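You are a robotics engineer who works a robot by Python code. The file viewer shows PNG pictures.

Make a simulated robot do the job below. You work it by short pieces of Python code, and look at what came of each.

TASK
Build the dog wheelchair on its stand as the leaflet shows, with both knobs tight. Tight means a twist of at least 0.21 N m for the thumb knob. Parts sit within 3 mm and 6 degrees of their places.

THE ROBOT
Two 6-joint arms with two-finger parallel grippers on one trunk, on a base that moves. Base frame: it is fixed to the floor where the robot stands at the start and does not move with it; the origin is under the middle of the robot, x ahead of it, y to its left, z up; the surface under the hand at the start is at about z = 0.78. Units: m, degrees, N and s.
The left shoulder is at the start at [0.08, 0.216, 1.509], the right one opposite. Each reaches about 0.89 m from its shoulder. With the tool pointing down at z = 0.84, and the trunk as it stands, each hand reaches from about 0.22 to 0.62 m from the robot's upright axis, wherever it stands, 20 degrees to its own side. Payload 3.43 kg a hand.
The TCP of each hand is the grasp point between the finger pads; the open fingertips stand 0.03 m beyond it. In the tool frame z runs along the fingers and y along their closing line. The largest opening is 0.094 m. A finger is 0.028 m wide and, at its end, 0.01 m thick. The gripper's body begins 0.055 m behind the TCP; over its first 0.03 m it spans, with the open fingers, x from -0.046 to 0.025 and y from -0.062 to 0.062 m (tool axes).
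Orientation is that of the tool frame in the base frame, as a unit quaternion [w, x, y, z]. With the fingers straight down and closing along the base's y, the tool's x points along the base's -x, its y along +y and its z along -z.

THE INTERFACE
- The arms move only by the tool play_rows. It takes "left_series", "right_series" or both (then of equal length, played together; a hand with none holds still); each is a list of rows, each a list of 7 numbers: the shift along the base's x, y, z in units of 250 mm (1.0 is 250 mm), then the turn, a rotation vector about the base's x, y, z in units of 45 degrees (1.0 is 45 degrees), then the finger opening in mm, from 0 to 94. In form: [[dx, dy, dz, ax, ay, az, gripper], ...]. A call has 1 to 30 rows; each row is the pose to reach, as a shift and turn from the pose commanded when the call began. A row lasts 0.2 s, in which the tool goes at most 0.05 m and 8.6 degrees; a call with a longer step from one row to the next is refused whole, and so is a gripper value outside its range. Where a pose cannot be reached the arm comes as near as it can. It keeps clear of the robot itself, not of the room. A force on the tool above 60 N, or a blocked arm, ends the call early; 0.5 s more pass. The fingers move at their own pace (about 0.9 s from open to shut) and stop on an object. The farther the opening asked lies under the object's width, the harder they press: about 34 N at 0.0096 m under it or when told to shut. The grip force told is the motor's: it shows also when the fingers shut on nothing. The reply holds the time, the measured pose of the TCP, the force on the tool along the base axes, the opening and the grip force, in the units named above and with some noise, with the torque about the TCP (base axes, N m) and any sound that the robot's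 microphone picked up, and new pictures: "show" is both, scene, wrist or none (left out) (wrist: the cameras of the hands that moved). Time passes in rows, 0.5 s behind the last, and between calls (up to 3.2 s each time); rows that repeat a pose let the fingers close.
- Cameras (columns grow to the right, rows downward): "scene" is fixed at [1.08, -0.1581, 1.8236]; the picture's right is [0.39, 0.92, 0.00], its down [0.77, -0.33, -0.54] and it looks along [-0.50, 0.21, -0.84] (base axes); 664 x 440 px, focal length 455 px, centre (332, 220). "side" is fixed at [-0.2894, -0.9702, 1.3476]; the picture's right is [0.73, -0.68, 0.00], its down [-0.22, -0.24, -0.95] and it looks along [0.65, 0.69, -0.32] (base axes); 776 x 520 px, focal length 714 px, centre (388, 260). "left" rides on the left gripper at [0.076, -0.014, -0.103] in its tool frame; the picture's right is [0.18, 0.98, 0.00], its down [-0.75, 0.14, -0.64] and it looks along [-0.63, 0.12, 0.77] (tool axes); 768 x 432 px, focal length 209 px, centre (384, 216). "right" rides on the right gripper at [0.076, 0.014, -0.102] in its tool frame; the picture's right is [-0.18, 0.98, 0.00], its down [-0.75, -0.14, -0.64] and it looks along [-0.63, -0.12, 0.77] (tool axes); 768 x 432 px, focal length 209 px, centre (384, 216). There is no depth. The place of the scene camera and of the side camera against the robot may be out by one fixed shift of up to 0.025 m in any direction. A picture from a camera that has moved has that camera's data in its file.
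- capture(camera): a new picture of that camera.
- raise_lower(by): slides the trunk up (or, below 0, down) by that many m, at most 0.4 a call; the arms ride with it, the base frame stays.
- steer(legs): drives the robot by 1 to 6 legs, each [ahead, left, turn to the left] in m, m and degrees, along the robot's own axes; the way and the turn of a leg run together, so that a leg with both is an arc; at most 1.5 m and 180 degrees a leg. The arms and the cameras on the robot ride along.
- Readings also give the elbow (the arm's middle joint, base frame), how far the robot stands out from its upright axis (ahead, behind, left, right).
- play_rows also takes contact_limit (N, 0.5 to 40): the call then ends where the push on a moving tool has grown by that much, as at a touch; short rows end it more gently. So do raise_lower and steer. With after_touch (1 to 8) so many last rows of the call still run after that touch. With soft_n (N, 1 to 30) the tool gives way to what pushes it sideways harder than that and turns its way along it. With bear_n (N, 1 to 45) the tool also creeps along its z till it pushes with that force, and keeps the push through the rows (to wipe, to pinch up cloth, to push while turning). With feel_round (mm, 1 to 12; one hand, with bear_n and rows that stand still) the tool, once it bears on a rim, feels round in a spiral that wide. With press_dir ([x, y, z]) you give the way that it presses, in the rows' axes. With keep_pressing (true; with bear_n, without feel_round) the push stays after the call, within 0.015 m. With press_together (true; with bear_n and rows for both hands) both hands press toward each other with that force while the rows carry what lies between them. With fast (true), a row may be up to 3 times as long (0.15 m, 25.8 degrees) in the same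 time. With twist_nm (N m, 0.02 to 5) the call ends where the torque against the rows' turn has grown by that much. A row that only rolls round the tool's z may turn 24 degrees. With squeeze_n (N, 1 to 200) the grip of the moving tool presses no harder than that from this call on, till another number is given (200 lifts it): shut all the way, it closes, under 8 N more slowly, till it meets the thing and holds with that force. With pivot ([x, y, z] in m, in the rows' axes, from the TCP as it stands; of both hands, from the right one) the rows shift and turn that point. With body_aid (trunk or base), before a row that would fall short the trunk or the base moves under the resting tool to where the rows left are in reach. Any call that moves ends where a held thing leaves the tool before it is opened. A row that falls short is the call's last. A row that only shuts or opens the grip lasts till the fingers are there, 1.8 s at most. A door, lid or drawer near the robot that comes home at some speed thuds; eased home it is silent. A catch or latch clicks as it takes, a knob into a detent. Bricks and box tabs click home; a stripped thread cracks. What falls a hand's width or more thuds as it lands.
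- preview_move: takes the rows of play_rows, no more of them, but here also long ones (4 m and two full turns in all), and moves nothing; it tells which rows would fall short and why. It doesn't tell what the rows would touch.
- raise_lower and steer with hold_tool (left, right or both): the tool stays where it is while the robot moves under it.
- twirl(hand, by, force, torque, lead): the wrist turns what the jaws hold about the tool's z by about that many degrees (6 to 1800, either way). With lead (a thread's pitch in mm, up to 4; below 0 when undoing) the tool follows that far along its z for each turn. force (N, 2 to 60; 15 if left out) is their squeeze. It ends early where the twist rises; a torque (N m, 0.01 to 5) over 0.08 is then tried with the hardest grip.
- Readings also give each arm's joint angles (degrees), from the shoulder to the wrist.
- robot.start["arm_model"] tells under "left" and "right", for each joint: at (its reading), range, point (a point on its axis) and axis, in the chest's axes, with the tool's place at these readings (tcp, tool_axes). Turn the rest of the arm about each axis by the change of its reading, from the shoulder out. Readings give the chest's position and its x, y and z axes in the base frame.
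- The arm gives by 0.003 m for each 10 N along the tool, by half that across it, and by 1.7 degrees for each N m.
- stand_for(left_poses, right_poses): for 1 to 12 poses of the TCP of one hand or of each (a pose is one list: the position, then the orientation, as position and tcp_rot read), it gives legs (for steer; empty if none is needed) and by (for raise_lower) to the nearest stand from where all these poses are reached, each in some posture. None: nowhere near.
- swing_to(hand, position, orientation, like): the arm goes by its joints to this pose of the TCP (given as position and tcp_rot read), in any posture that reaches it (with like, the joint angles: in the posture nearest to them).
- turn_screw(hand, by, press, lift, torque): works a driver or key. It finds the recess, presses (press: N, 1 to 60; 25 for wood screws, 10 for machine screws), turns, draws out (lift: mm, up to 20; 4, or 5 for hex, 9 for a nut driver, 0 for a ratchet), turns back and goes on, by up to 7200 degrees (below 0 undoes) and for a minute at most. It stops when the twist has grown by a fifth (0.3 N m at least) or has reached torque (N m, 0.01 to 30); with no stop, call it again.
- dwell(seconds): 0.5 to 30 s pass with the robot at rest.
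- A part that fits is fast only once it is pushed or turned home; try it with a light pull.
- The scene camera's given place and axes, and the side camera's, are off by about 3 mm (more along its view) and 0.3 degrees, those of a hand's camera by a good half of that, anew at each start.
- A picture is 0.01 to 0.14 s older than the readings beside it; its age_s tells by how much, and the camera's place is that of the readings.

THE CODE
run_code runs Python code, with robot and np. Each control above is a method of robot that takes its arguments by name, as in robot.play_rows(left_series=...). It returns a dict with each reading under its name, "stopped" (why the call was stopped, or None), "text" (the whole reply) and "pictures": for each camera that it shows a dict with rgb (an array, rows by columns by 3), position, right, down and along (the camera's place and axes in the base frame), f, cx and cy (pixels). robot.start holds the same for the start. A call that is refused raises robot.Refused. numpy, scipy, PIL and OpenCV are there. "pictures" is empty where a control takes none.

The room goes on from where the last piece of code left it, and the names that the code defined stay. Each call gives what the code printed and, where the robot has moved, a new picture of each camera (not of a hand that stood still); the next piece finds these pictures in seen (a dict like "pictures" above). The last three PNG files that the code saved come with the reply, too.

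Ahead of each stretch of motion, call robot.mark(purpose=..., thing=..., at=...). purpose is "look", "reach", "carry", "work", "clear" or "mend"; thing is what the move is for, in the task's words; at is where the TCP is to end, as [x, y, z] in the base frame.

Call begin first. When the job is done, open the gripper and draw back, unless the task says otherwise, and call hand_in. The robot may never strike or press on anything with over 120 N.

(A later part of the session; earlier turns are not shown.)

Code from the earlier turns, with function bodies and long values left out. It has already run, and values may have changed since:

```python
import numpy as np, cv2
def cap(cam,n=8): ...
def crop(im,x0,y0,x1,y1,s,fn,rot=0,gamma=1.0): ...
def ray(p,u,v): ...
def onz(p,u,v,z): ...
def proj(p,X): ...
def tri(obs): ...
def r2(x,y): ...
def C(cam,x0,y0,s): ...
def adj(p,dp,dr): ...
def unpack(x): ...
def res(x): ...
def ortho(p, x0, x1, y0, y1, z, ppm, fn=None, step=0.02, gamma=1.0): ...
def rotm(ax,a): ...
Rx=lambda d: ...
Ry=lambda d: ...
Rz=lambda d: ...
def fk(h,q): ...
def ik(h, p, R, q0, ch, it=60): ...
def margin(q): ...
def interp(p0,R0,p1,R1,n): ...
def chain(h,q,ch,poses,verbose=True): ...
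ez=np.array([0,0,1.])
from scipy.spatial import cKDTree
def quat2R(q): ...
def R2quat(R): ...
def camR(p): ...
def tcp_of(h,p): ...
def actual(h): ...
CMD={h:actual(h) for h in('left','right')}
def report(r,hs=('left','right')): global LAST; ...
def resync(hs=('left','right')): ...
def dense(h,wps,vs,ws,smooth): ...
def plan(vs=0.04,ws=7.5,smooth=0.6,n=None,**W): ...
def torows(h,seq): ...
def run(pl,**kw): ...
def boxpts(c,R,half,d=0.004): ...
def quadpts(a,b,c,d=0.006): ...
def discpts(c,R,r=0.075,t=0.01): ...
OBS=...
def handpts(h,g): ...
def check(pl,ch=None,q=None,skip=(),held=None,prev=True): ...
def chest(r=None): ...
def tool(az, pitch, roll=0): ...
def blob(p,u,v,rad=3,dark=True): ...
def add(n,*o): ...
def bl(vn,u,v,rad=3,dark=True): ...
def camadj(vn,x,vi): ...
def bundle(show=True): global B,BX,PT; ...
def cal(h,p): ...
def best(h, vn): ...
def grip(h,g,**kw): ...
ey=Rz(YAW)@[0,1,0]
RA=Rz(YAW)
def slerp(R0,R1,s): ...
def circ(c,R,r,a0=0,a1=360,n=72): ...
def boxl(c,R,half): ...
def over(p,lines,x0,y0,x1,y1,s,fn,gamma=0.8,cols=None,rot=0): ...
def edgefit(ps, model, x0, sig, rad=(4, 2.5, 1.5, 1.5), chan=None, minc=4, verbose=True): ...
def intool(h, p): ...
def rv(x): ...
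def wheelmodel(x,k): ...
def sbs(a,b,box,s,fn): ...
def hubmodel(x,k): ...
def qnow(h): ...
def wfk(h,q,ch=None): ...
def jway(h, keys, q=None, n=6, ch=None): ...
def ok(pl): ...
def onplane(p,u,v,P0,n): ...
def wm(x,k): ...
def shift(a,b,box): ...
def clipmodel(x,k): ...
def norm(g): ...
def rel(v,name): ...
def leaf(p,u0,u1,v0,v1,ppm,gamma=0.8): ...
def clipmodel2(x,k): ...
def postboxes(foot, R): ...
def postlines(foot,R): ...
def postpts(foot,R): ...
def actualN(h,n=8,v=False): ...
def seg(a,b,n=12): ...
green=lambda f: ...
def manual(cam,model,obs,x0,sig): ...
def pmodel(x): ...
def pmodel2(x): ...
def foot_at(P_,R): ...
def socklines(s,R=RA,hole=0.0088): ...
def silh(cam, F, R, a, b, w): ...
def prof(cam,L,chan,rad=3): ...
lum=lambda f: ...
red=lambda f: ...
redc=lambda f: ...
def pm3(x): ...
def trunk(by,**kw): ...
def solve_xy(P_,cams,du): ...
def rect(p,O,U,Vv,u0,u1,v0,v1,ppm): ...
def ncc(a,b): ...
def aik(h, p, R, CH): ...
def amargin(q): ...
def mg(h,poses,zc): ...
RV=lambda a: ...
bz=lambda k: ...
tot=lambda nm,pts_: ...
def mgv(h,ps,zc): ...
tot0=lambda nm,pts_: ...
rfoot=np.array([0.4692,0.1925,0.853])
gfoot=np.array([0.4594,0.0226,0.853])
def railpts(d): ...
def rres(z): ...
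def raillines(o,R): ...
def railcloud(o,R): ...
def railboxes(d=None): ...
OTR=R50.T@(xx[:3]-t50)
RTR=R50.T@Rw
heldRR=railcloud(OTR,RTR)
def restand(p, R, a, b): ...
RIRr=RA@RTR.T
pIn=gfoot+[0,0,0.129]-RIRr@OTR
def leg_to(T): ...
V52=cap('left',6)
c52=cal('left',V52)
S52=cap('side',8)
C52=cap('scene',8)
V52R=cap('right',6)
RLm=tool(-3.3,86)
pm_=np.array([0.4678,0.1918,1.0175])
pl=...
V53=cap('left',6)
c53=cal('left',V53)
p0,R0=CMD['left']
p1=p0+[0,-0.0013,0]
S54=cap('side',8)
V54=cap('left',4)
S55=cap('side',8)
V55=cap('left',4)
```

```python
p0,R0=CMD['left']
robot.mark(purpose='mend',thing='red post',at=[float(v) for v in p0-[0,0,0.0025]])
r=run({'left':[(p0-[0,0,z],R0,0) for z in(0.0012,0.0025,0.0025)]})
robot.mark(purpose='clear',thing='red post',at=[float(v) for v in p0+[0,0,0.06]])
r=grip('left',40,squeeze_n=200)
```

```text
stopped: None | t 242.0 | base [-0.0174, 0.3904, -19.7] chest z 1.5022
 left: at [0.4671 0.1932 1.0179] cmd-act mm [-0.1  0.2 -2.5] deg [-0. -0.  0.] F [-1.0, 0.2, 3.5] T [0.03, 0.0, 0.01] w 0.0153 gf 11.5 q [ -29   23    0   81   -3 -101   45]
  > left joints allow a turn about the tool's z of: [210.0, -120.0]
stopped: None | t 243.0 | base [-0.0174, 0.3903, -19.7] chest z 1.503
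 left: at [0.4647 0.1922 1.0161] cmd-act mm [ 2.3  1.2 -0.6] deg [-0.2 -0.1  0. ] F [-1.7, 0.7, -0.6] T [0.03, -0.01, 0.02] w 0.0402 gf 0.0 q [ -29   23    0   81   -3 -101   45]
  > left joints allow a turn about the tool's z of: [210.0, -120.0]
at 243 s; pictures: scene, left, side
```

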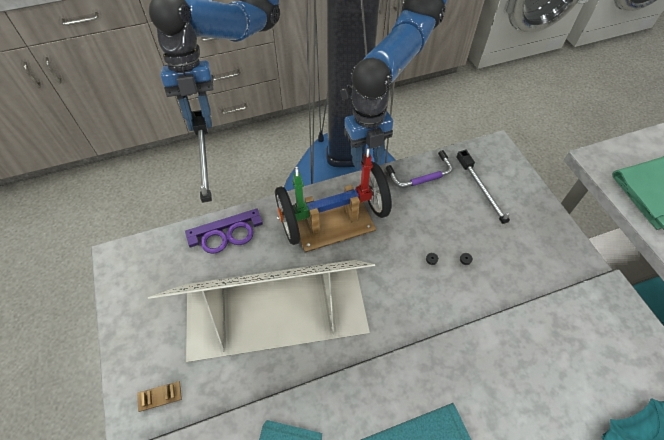

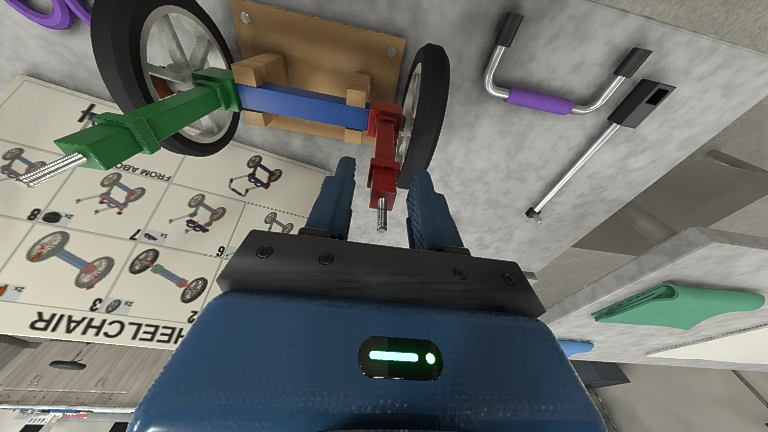

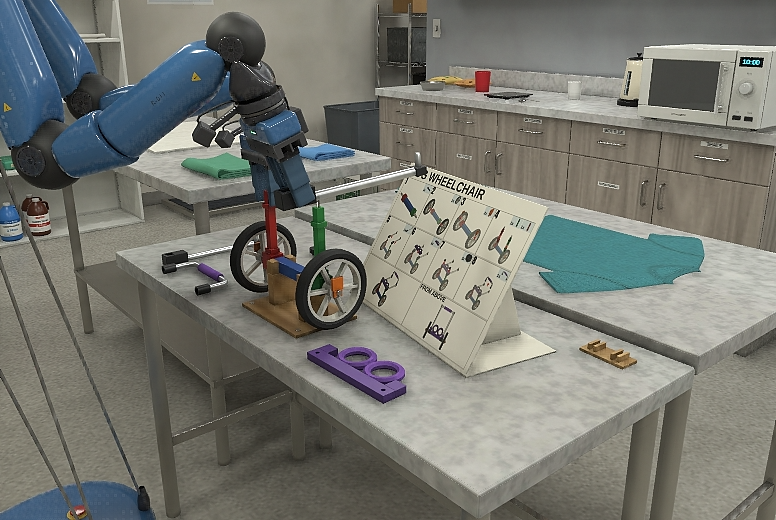

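```python
resync(('left',))
C56=cap('scene',8);print('axle shift',shift(C52,C56,(356,190,372,203)),shift(C52,C56,(292,200,310,222)))
gfoot=gfoot+0.0008*ey-0.0005*ez*0;rfoot=rfoot+0.0008*ey*0
oLr=np.array([0.4147,0.5457,0.7795]);RLr=Rz(-3.05);RLG=tool(-3.05,86);rgL=oLr+0.015*RLr[:,0];rgL[2]=0.812
def rail_tcp(foot,z,R,O): return foot+[0,0,z]-R@O
pOv=rail_tcp(gfoot,0.166,RIRr,OTR);print(pOv)
p0,R0=CMD['left'];q0,Q0_=CMD['right']
pl=plan(left=[(p0+[0,0.002,0.058],tool(-3.3,84),40,0.7),((0.45,0.30,1.06),tool(-3.3,82),46),(rgL+[0,-0.02,0.11],RLG,50),(rgL+[-0.003,0,0.055],RLG,50,0.5)],
        right=[(pOv+[-0.02,-0.02,0.05],Ry(-2)@RIRr,0,0.5),(pOv+[0,0,0.032],RIRr,0,0.3),(pOv,RIRr,0,0.25)])
check(pl,held={'right':heldRR})
```

```text
axle shift [ 0.06 -0.02] [ 0.05 -0.01]
[0.471  0.0226 1.0547]
left 19 rows; margin 4 (row 5, joint 4) err 0.0000 end q [ 16 -10  95   0 -80   1] near(mm,row): {('hand', 'rpost'): (5, 3), ('hand', 'railL'): (34, 18)}
right 19 rows; margin 7 (row 0, joint 4) err 0.0000 end q [ -3  17  94   3 -97 -13] near(mm,row): {('held', 'gpost'): (2, 16), ('hand', 'gpost'): (4, 17), ('held', 'leaflet'): (11, 18)}
every row is in reach
at 243 s; pictures: scene, side
```

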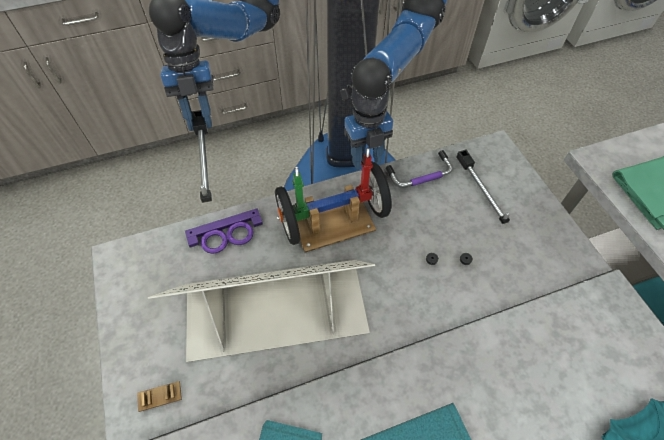

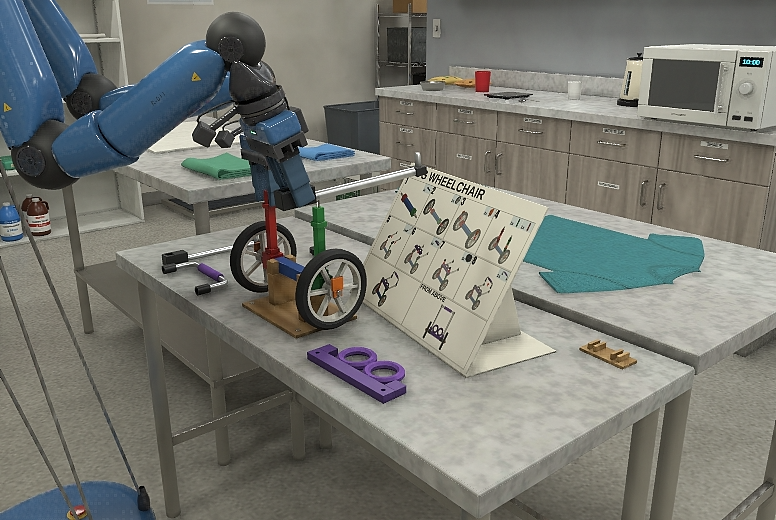

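```python
pOv=rail_tcp(gfoot,0.188,RIRr,OTR)
pl=plan(left=[(p0+[-0.012,0.001,0.035],tool(-3.3,84),40,0.6),(p0+[-0.03,0.012,0.058],tool(-3.3,80),40,0.6),((0.43,0.32,1.04),tool(-3.3,80),46),(rgL+[0,-0.02,0.11],RLG,50),(rgL+[-0.003,0,0.055],RLG,50,0.5)],
        right=[(pOv+[-0.03,-0.03,0.03],Ry(-2)@RIRr,0,0.5),(pOv+[0,0,0.016],RIRr,0,0.3),(pOv,RIRr,0,0.25)])
check(pl,held={'right':heldRR},prev=False)
T_=cKDTree(OBS['rpost']);dm=[round(T_.query(handpts('left',g)@R.T+p)[0].min()*1000) for p,R,g in pl['left']];print(dm)
if ok(pl) and min(dm)>=9:
    robot.mark(purpose='carry',thing='right rail',at=[float(v) for v in pIn])
    r=run(pl)
    V57=cap('right',8);c57=cal('right',V57);t57,R57=tcp_of('right',V57);S57=cap('side',8);C57=cap('scene',8)
    Lr=raillines(t57+R57@OTR,R57@RTR);Lp=postlines(gfoot,RA)
    print('hole',t57+R57@OTR,'post',gfoot,'\n',R57@RTR)
    over(c57,Lr+Lp,325,40,440,230,7,'g.png',cols=[(0,255,255)]*len(Lr)+[(255,255,0)]*len(Lp))
    crop(V57,325,40,440,230,7,'g2.png',gamma=0.7)
    over(cal('side',S57),Lr+Lp,295,140,445,240,10,'s.png',cols=[(0,255,255)]*len(Lr)+[(255,255,0)]*len(Lp))
```

```text
left 17 rows; margin 6 (row 4, joint 4) err 0.0000 end q [ 16 -10  95   0 -80   1] near(mm,row): {('hand', 'rpost'): (12, 0), ('hand', 'railL'): (34, 16)}
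right 17 rows; margin 7 (row 0, joint 4) err 0.0000 end q [  -3   18   97    3 -101  -13] near(mm,row): {('held', 'gpost'): (7, 16), ('hand', 'gpost'): (12, 16), ('held', 'leaflet'): (21, 16)}
[12, 12, 15, 17, 28, 55, 84, 108, 135, 163, 193, 224, 251, 264, 271, 277, 279]
every row is in reach
stopped: None | t 246.8 | base [-0.0174, 0.3904, -19.7] chest z 1.5031
 left: at [0.4284 0.5444 0.8661] cmd-act mm [-1.7  0.5  0.9] deg [ 0.3 -0.  -0.3] F [-0.3, 0.2, 1.1] T [0.0, 0.0, -0.01] w 0.0506 gf 0.1 q [ 16 -10   0  94   0 -80   1]
 right: at [0.4698 0.024  1.0782] cmd-act mm [ 1.2 -1.4 -1.5] deg [ 0.2  0.1 -0. ] F [0.4, -1.3, -0.5] T [-0.01, 0.05, -0.02] w 0.0273 gf 33.4 q [  -3   18    0   98    3 -101  -13]
  > left joints allow a turn about the tool's z of: [170.0, -170.0]
  > right joints allow a turn about the tool's z of: [180.0, -160.0]
hole [0.4584 0.0247 1.0437] post [0.4594 0.0234 0.8543] 
 [[ 0.9984  0.0571 -0.0025]
 [-0.0571  0.9984  0.0031]
 [ 0.0027 -0.003   1.    ]]
at 247 s; pictures: scene, right, left, side, g.png, g2.png, s.png
```

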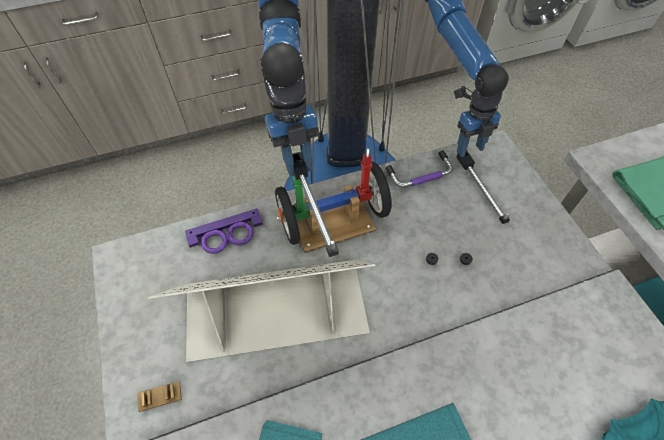

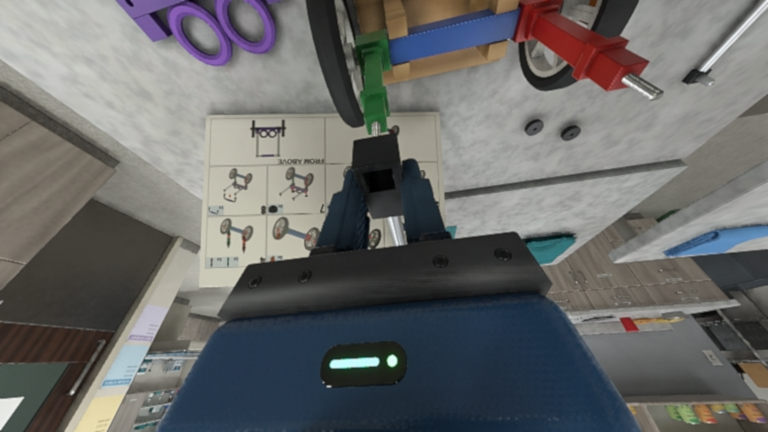

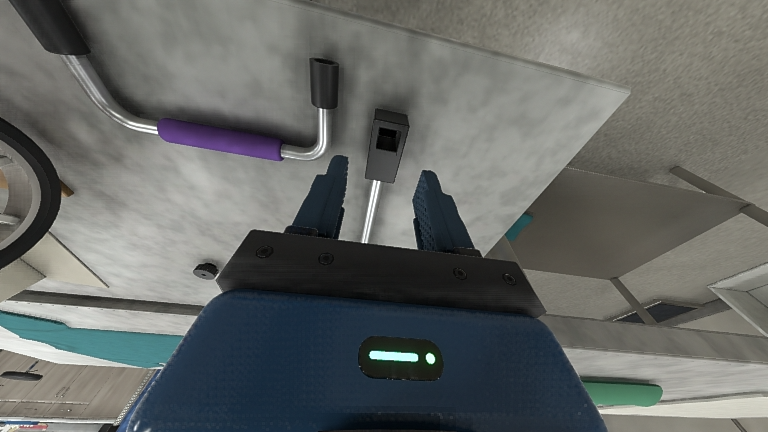

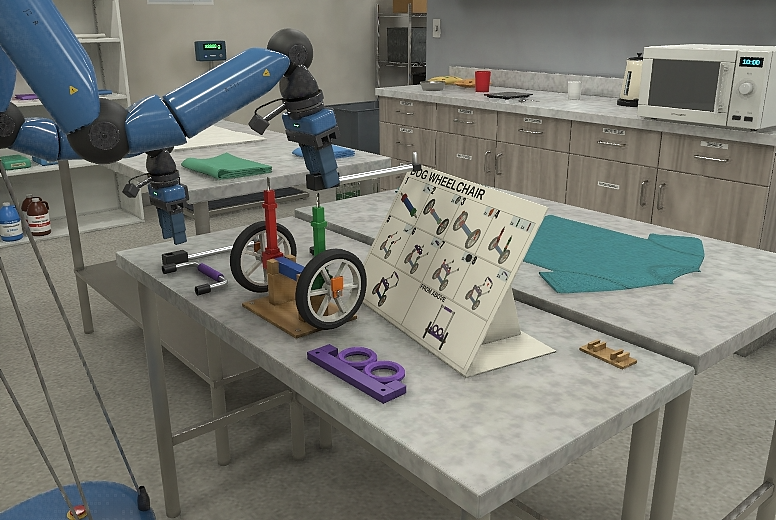

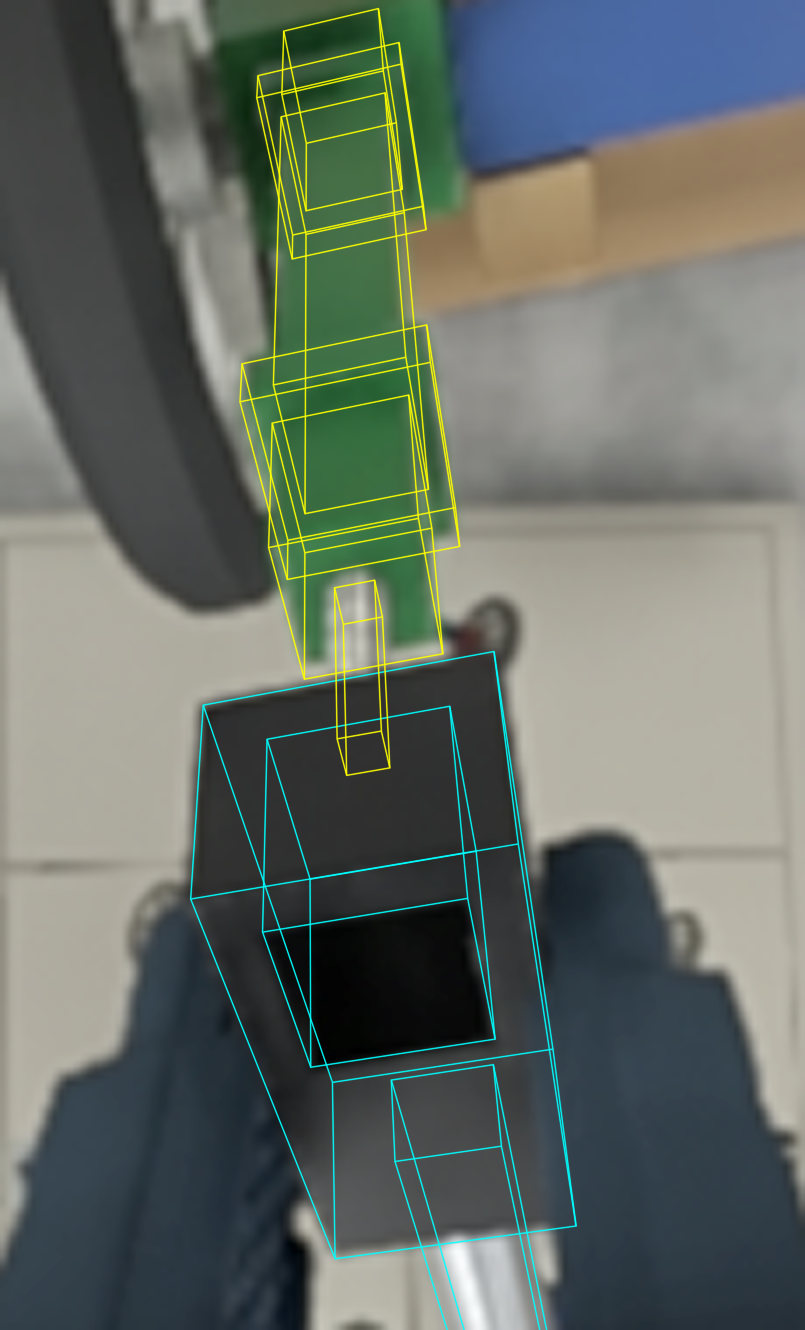

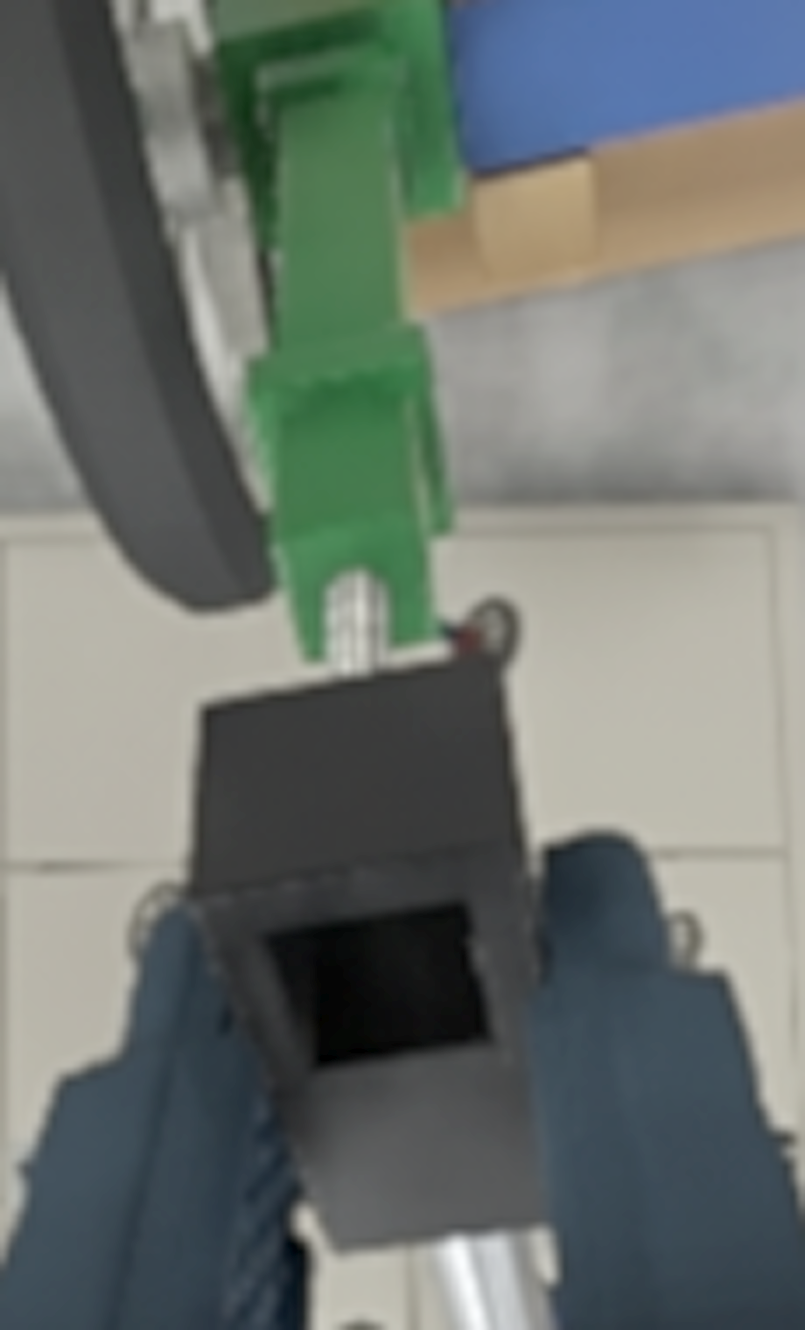

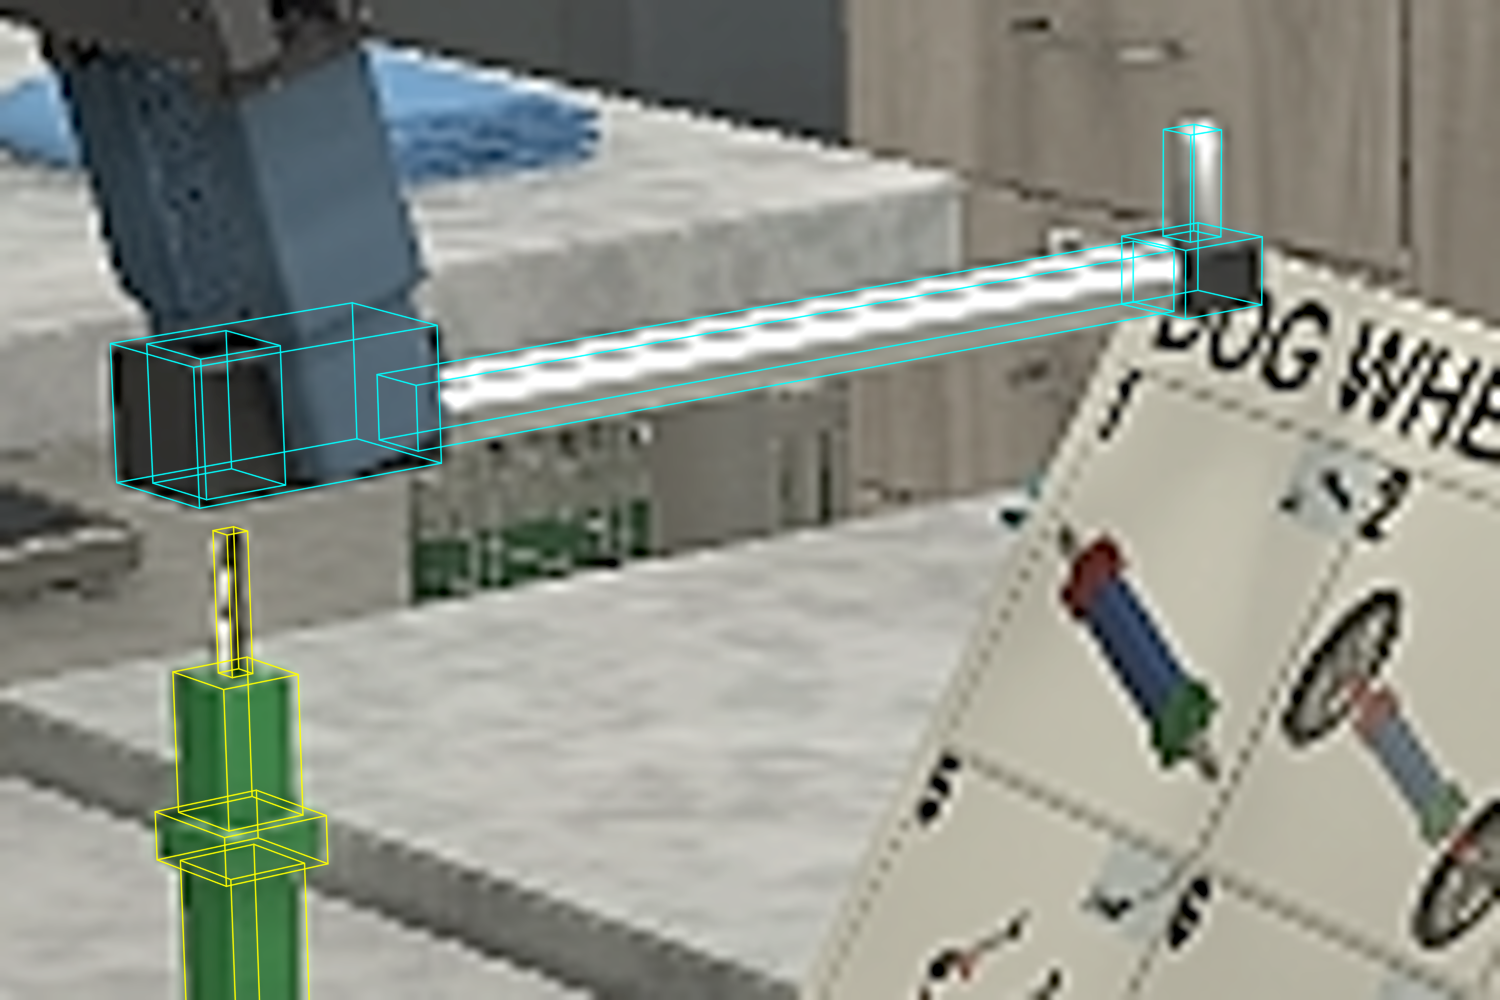

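```python
p0,R0=CMD['right'];d=np.array([0.0001,-0.0012,0])
robot.mark(purpose='carry',thing='right rail',at=[float(v) for v in p0+d+[0,0,-0.061]])
pl=plan(right=[(p0+d+[0,0,-0.012],R0,0,1.4),(p0+d+[0,0,-0.03],R0,0,1.4),(p0+d+[0,0,-0.0615],R0,0,0.8)],vs=0.0036,smooth=0.3)
r=run(pl,contact_limit=2.5)
def railview(h,O,Rt,foot,tag):
    V=cap(h,6);c=cal(h,V);t,R=tcp_of(h,V);S=cap('side',8);C_=cap('scene',8)
    Lr=raillines(t+R@O,R@Rt);Lp=postlines(foot,RA);print('hole',t+R@O)
    cols=[(0,255,255)]*len(Lr)+[(255,255,0)]*len(Lp)
    crop(V,320,60,450,250,6,'g.png',gamma=0.7)
    over(cal('side',S),Lr+Lp,245,150,445,260,8,'s.png',cols=cols)
    return V,S,C_
V58,S58,C58=railview('right',OTR,RTR,gfoot,'')
print('leaflet shift',shift(S57,S58,(420,200,520,330)),shift(C57,C58,(345,255,380,275)),'rail in hand',shift(V57,V58,(362,160,400,215)))
sbs(C57,C58,(265,150,385,290),6,'c.png')
```

```text
stopped: stopped in row 10 (right hand): the force on the tool changed by as much as was asked; the commanded pose now lies on the row's line, as far along as the tool got | t 249.3 | base [-0.0174, 0.3904, -19.7] chest z 1.503
 right: at [0.4709 0.0241 1.0424] cmd-act mm [  0.1  -2.7 -27.1] deg [ 0.2  0.1 -0. ] F [0.1, -1.0, -1.2] T [0.02, 0.03, 0.0] w 0.0273 gf 33.9 q [ -3  17   0  93   3 -95 -13]
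  > right joints allow a turn about the tool's z of: [180.0, -160.0]
  > stopped in row 10 (right hand): the force on the tool changed by as much as was asked; the commanded pose now lies on the row's line, as far along as the tool got
hole [0.4595 0.0247 1.0079]
leaflet shift [0. 0.] [0.01 0.01] rail in hand [0.01 0.1 ]
at 249 s; pictures: scene, right, side, g.png, s.png, c.png
```

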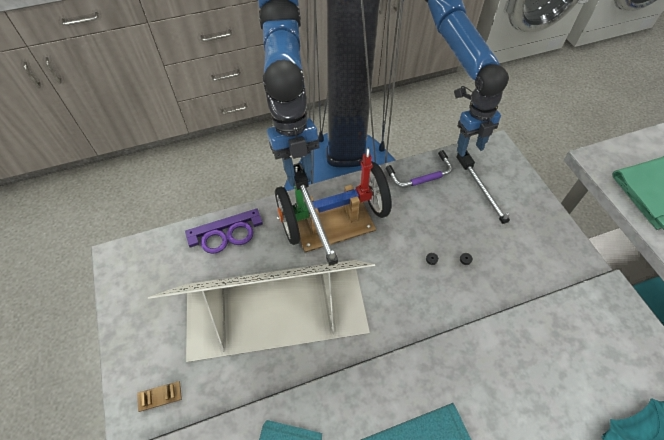

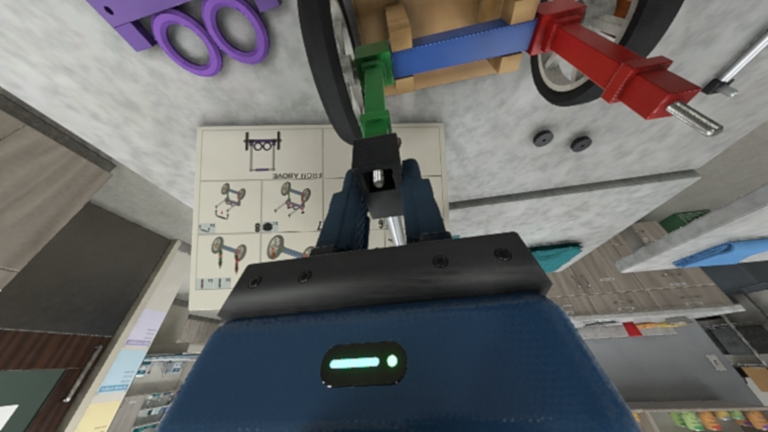

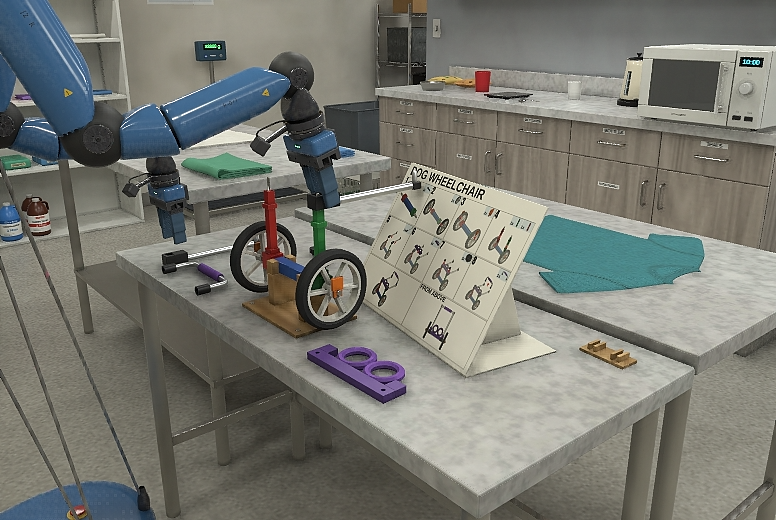

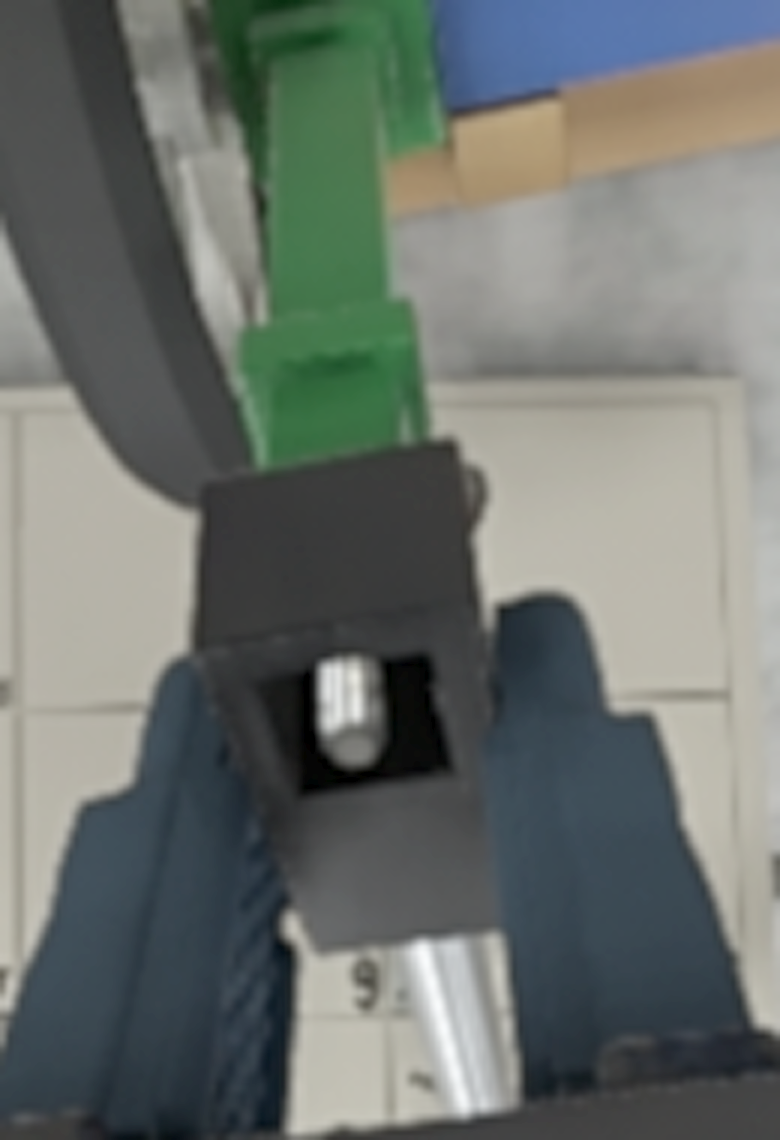

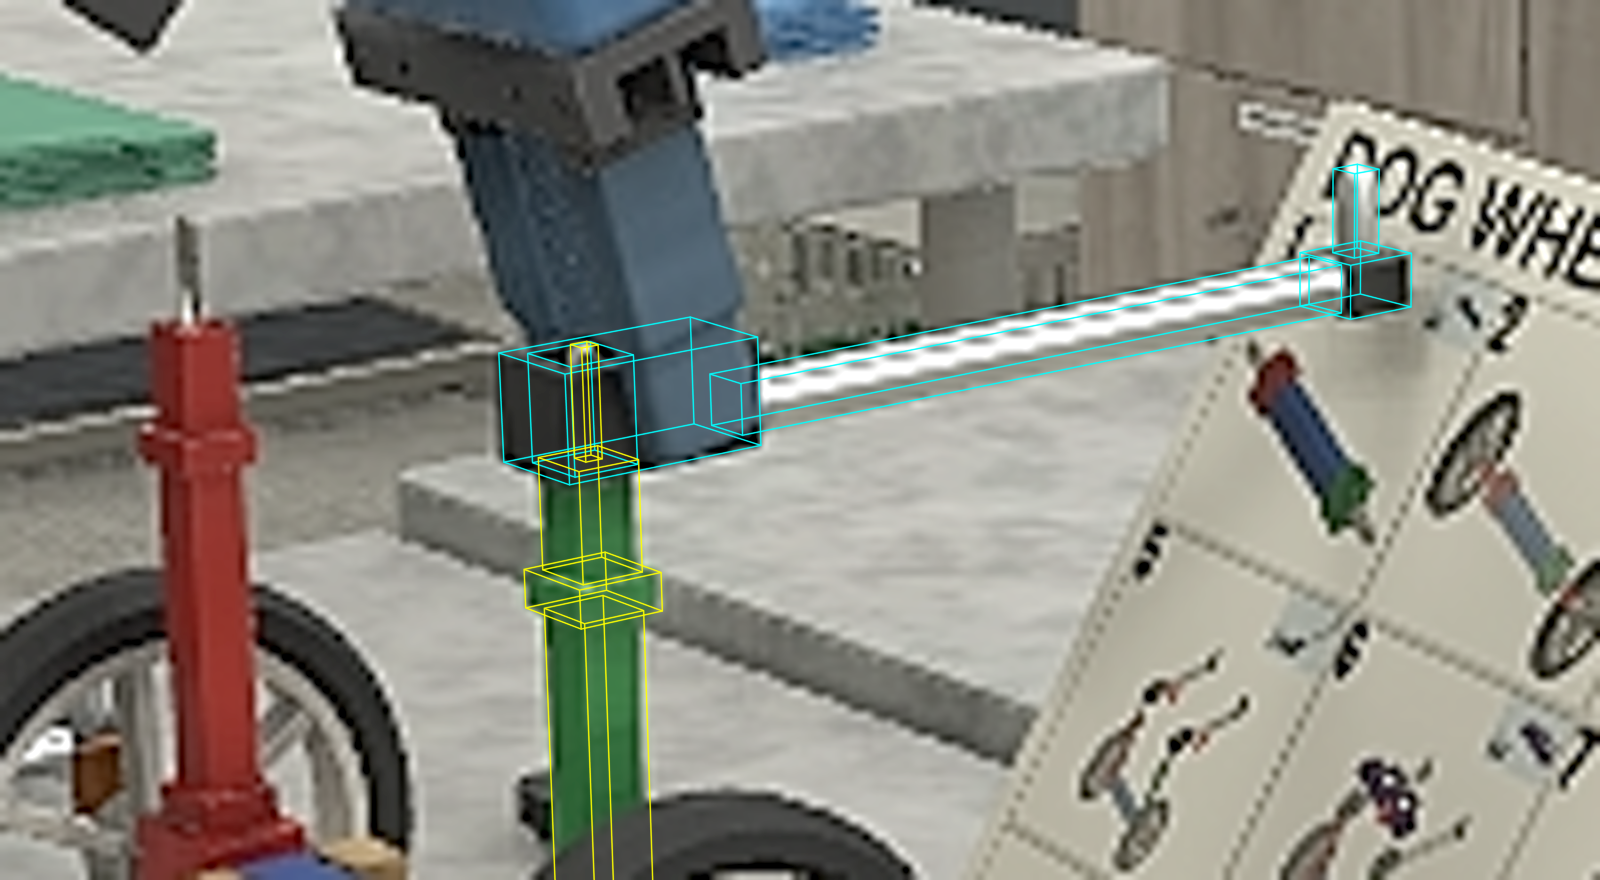

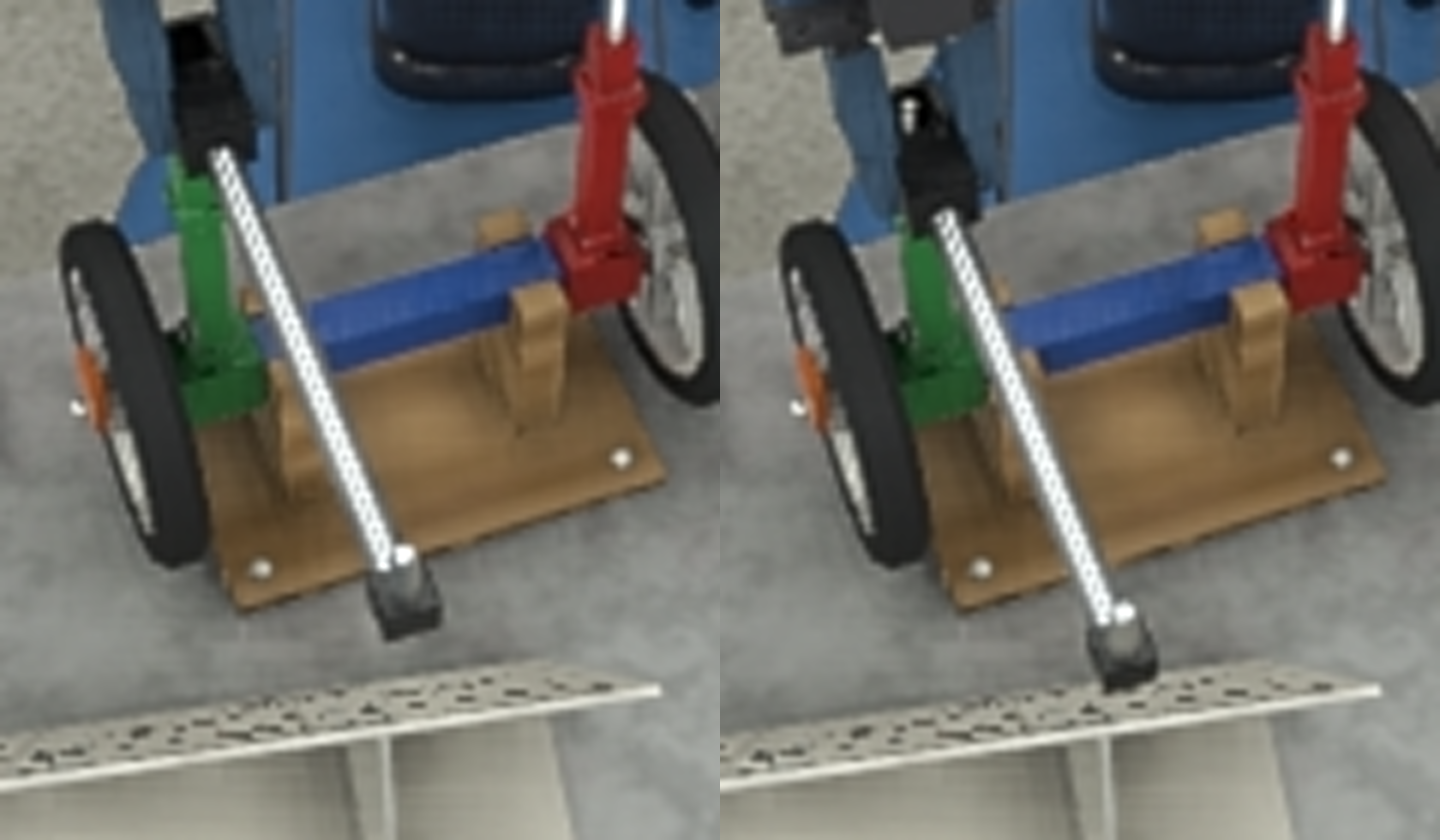

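```python
def inrail(h,V,O,Rt):
    q=intool(h,V);q['position']=Rt.T@(q['position']-O)
    for k in('right','down','along'): q[k]=Rt.T@q[k]
    return q
cr58=inrail('right',V58,OTR,RTR)
print('cam in rail',cr58['position'])
for z in(0.025,0.0265,0.028): print(z,onz(cr58,378.3,184.7,z)*1000)
Lp=postlines(np.array([-0.001,-0.0013,-0.1536]),np.eye(3))
over(cr58,raillines(np.zeros(3),np.eye(3))+Lp,345,100,415,205,12,'g.png',gamma=0.6,cols=[(0,255,255)]*60+[(255,255,0)]*len(Lp))
crop(V58,345,100,415,205,12,'g2.png',gamma=0.6)
print(shift(C57,C58,(356,160,376,203)),shift(S57,S58,(310,214,330,246)))
```

```text
cam in rail [-0.0886  0.0144  0.1133]
0.025 [ 2.7451 -1.5204 25.    ]
0.0265 [ 1.1945 -1.2495 26.5   ]
0.028 [-0.3562 -0.9786 28.    ]
[0.01 0.01] [0.01 0.01]
at 249 s; pictures: g.png, g2.png
```

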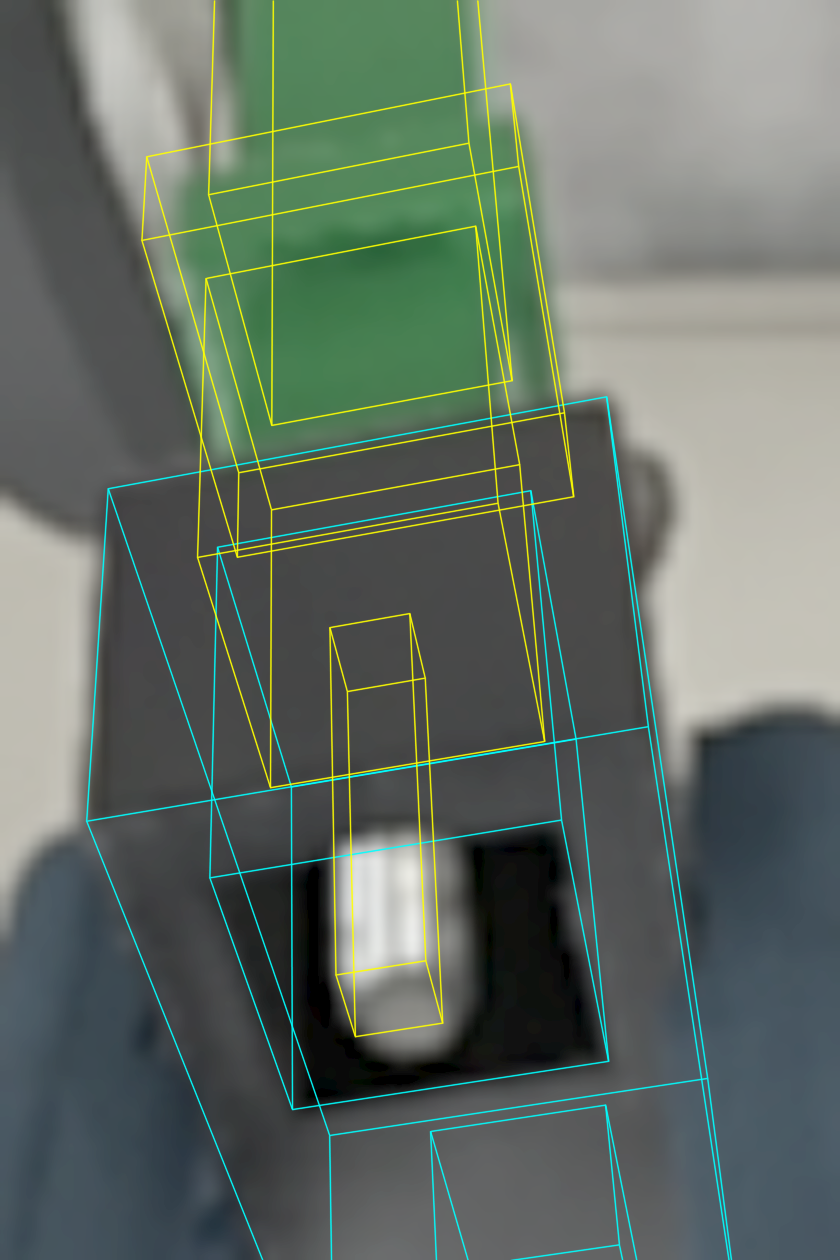

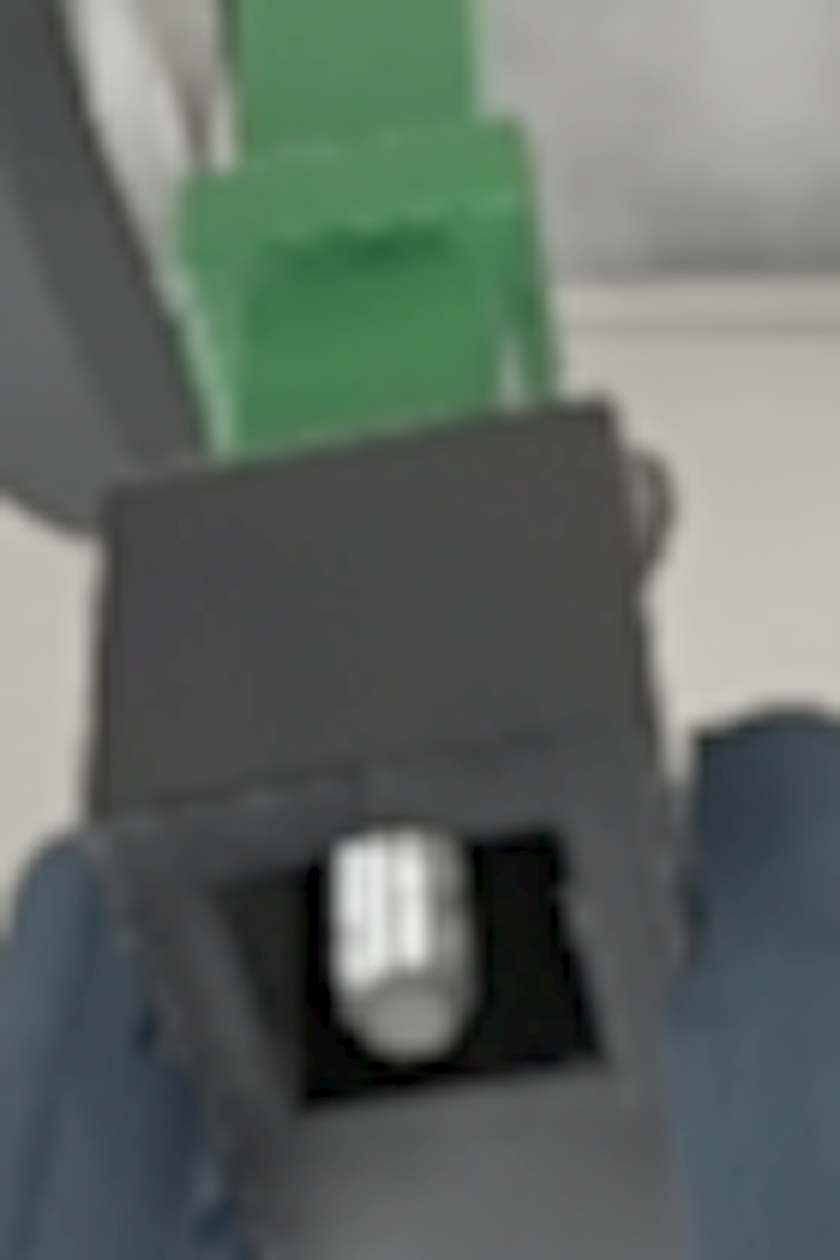

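```python
p0,R0=CMD['right'];d=np.array([0.0,-0.0006,0])
robot.mark(purpose='carry',thing='right rail',at=[float(v) for v in p0+d+[0,0,-0.025]])
pl=plan(right=[(p0+d+[0,0,-0.002],R0,0),(p0+d+[0,0,-0.014],R0,0)],vs=0.0025,smooth=0.3)
r=run(pl,contact_limit=4)
V59,S59,C59=railview('right',OTR,RTR,gfoot,'')
print('leaflet shift',shift(S57,S59,(420,210,520,330)),shift(C57,C59,(345,255,380,275)),'rail in hand',shift(V57,V59,(360,140,398,168)),'posts',shift(C57,C59,(356,150,376,175)))
sbs(C58,C59,(300,235,385,290),9,'c.png')
```

```text
stopped: None | t 251.0 | base [-0.0174, 0.3904, -19.7] chest z 1.5031
 right: at [0.4689 0.024  1.0289] cmd-act mm [ 2.1 -0.5 -0.6] deg [-0.1  0.3 -0.1] F [-0.7, -0.2, -0.4] T [0.01, 0.02, -0.03] w 0.0273 gf 34.0 q [ -3  16   0  92   3 -92 -13]
  > right joints allow a turn about the tool's z of: [180.0, -150.0]
hole [0.4576 0.0247 0.9944]
leaflet shift [ 0.02 -0.  ] [0.16 0.12] rail in hand [ 0.04 -0.03] posts [-0.01 -0.03]
at 251 s; pictures: scene, right, side, g.png, s.png, c.png
```

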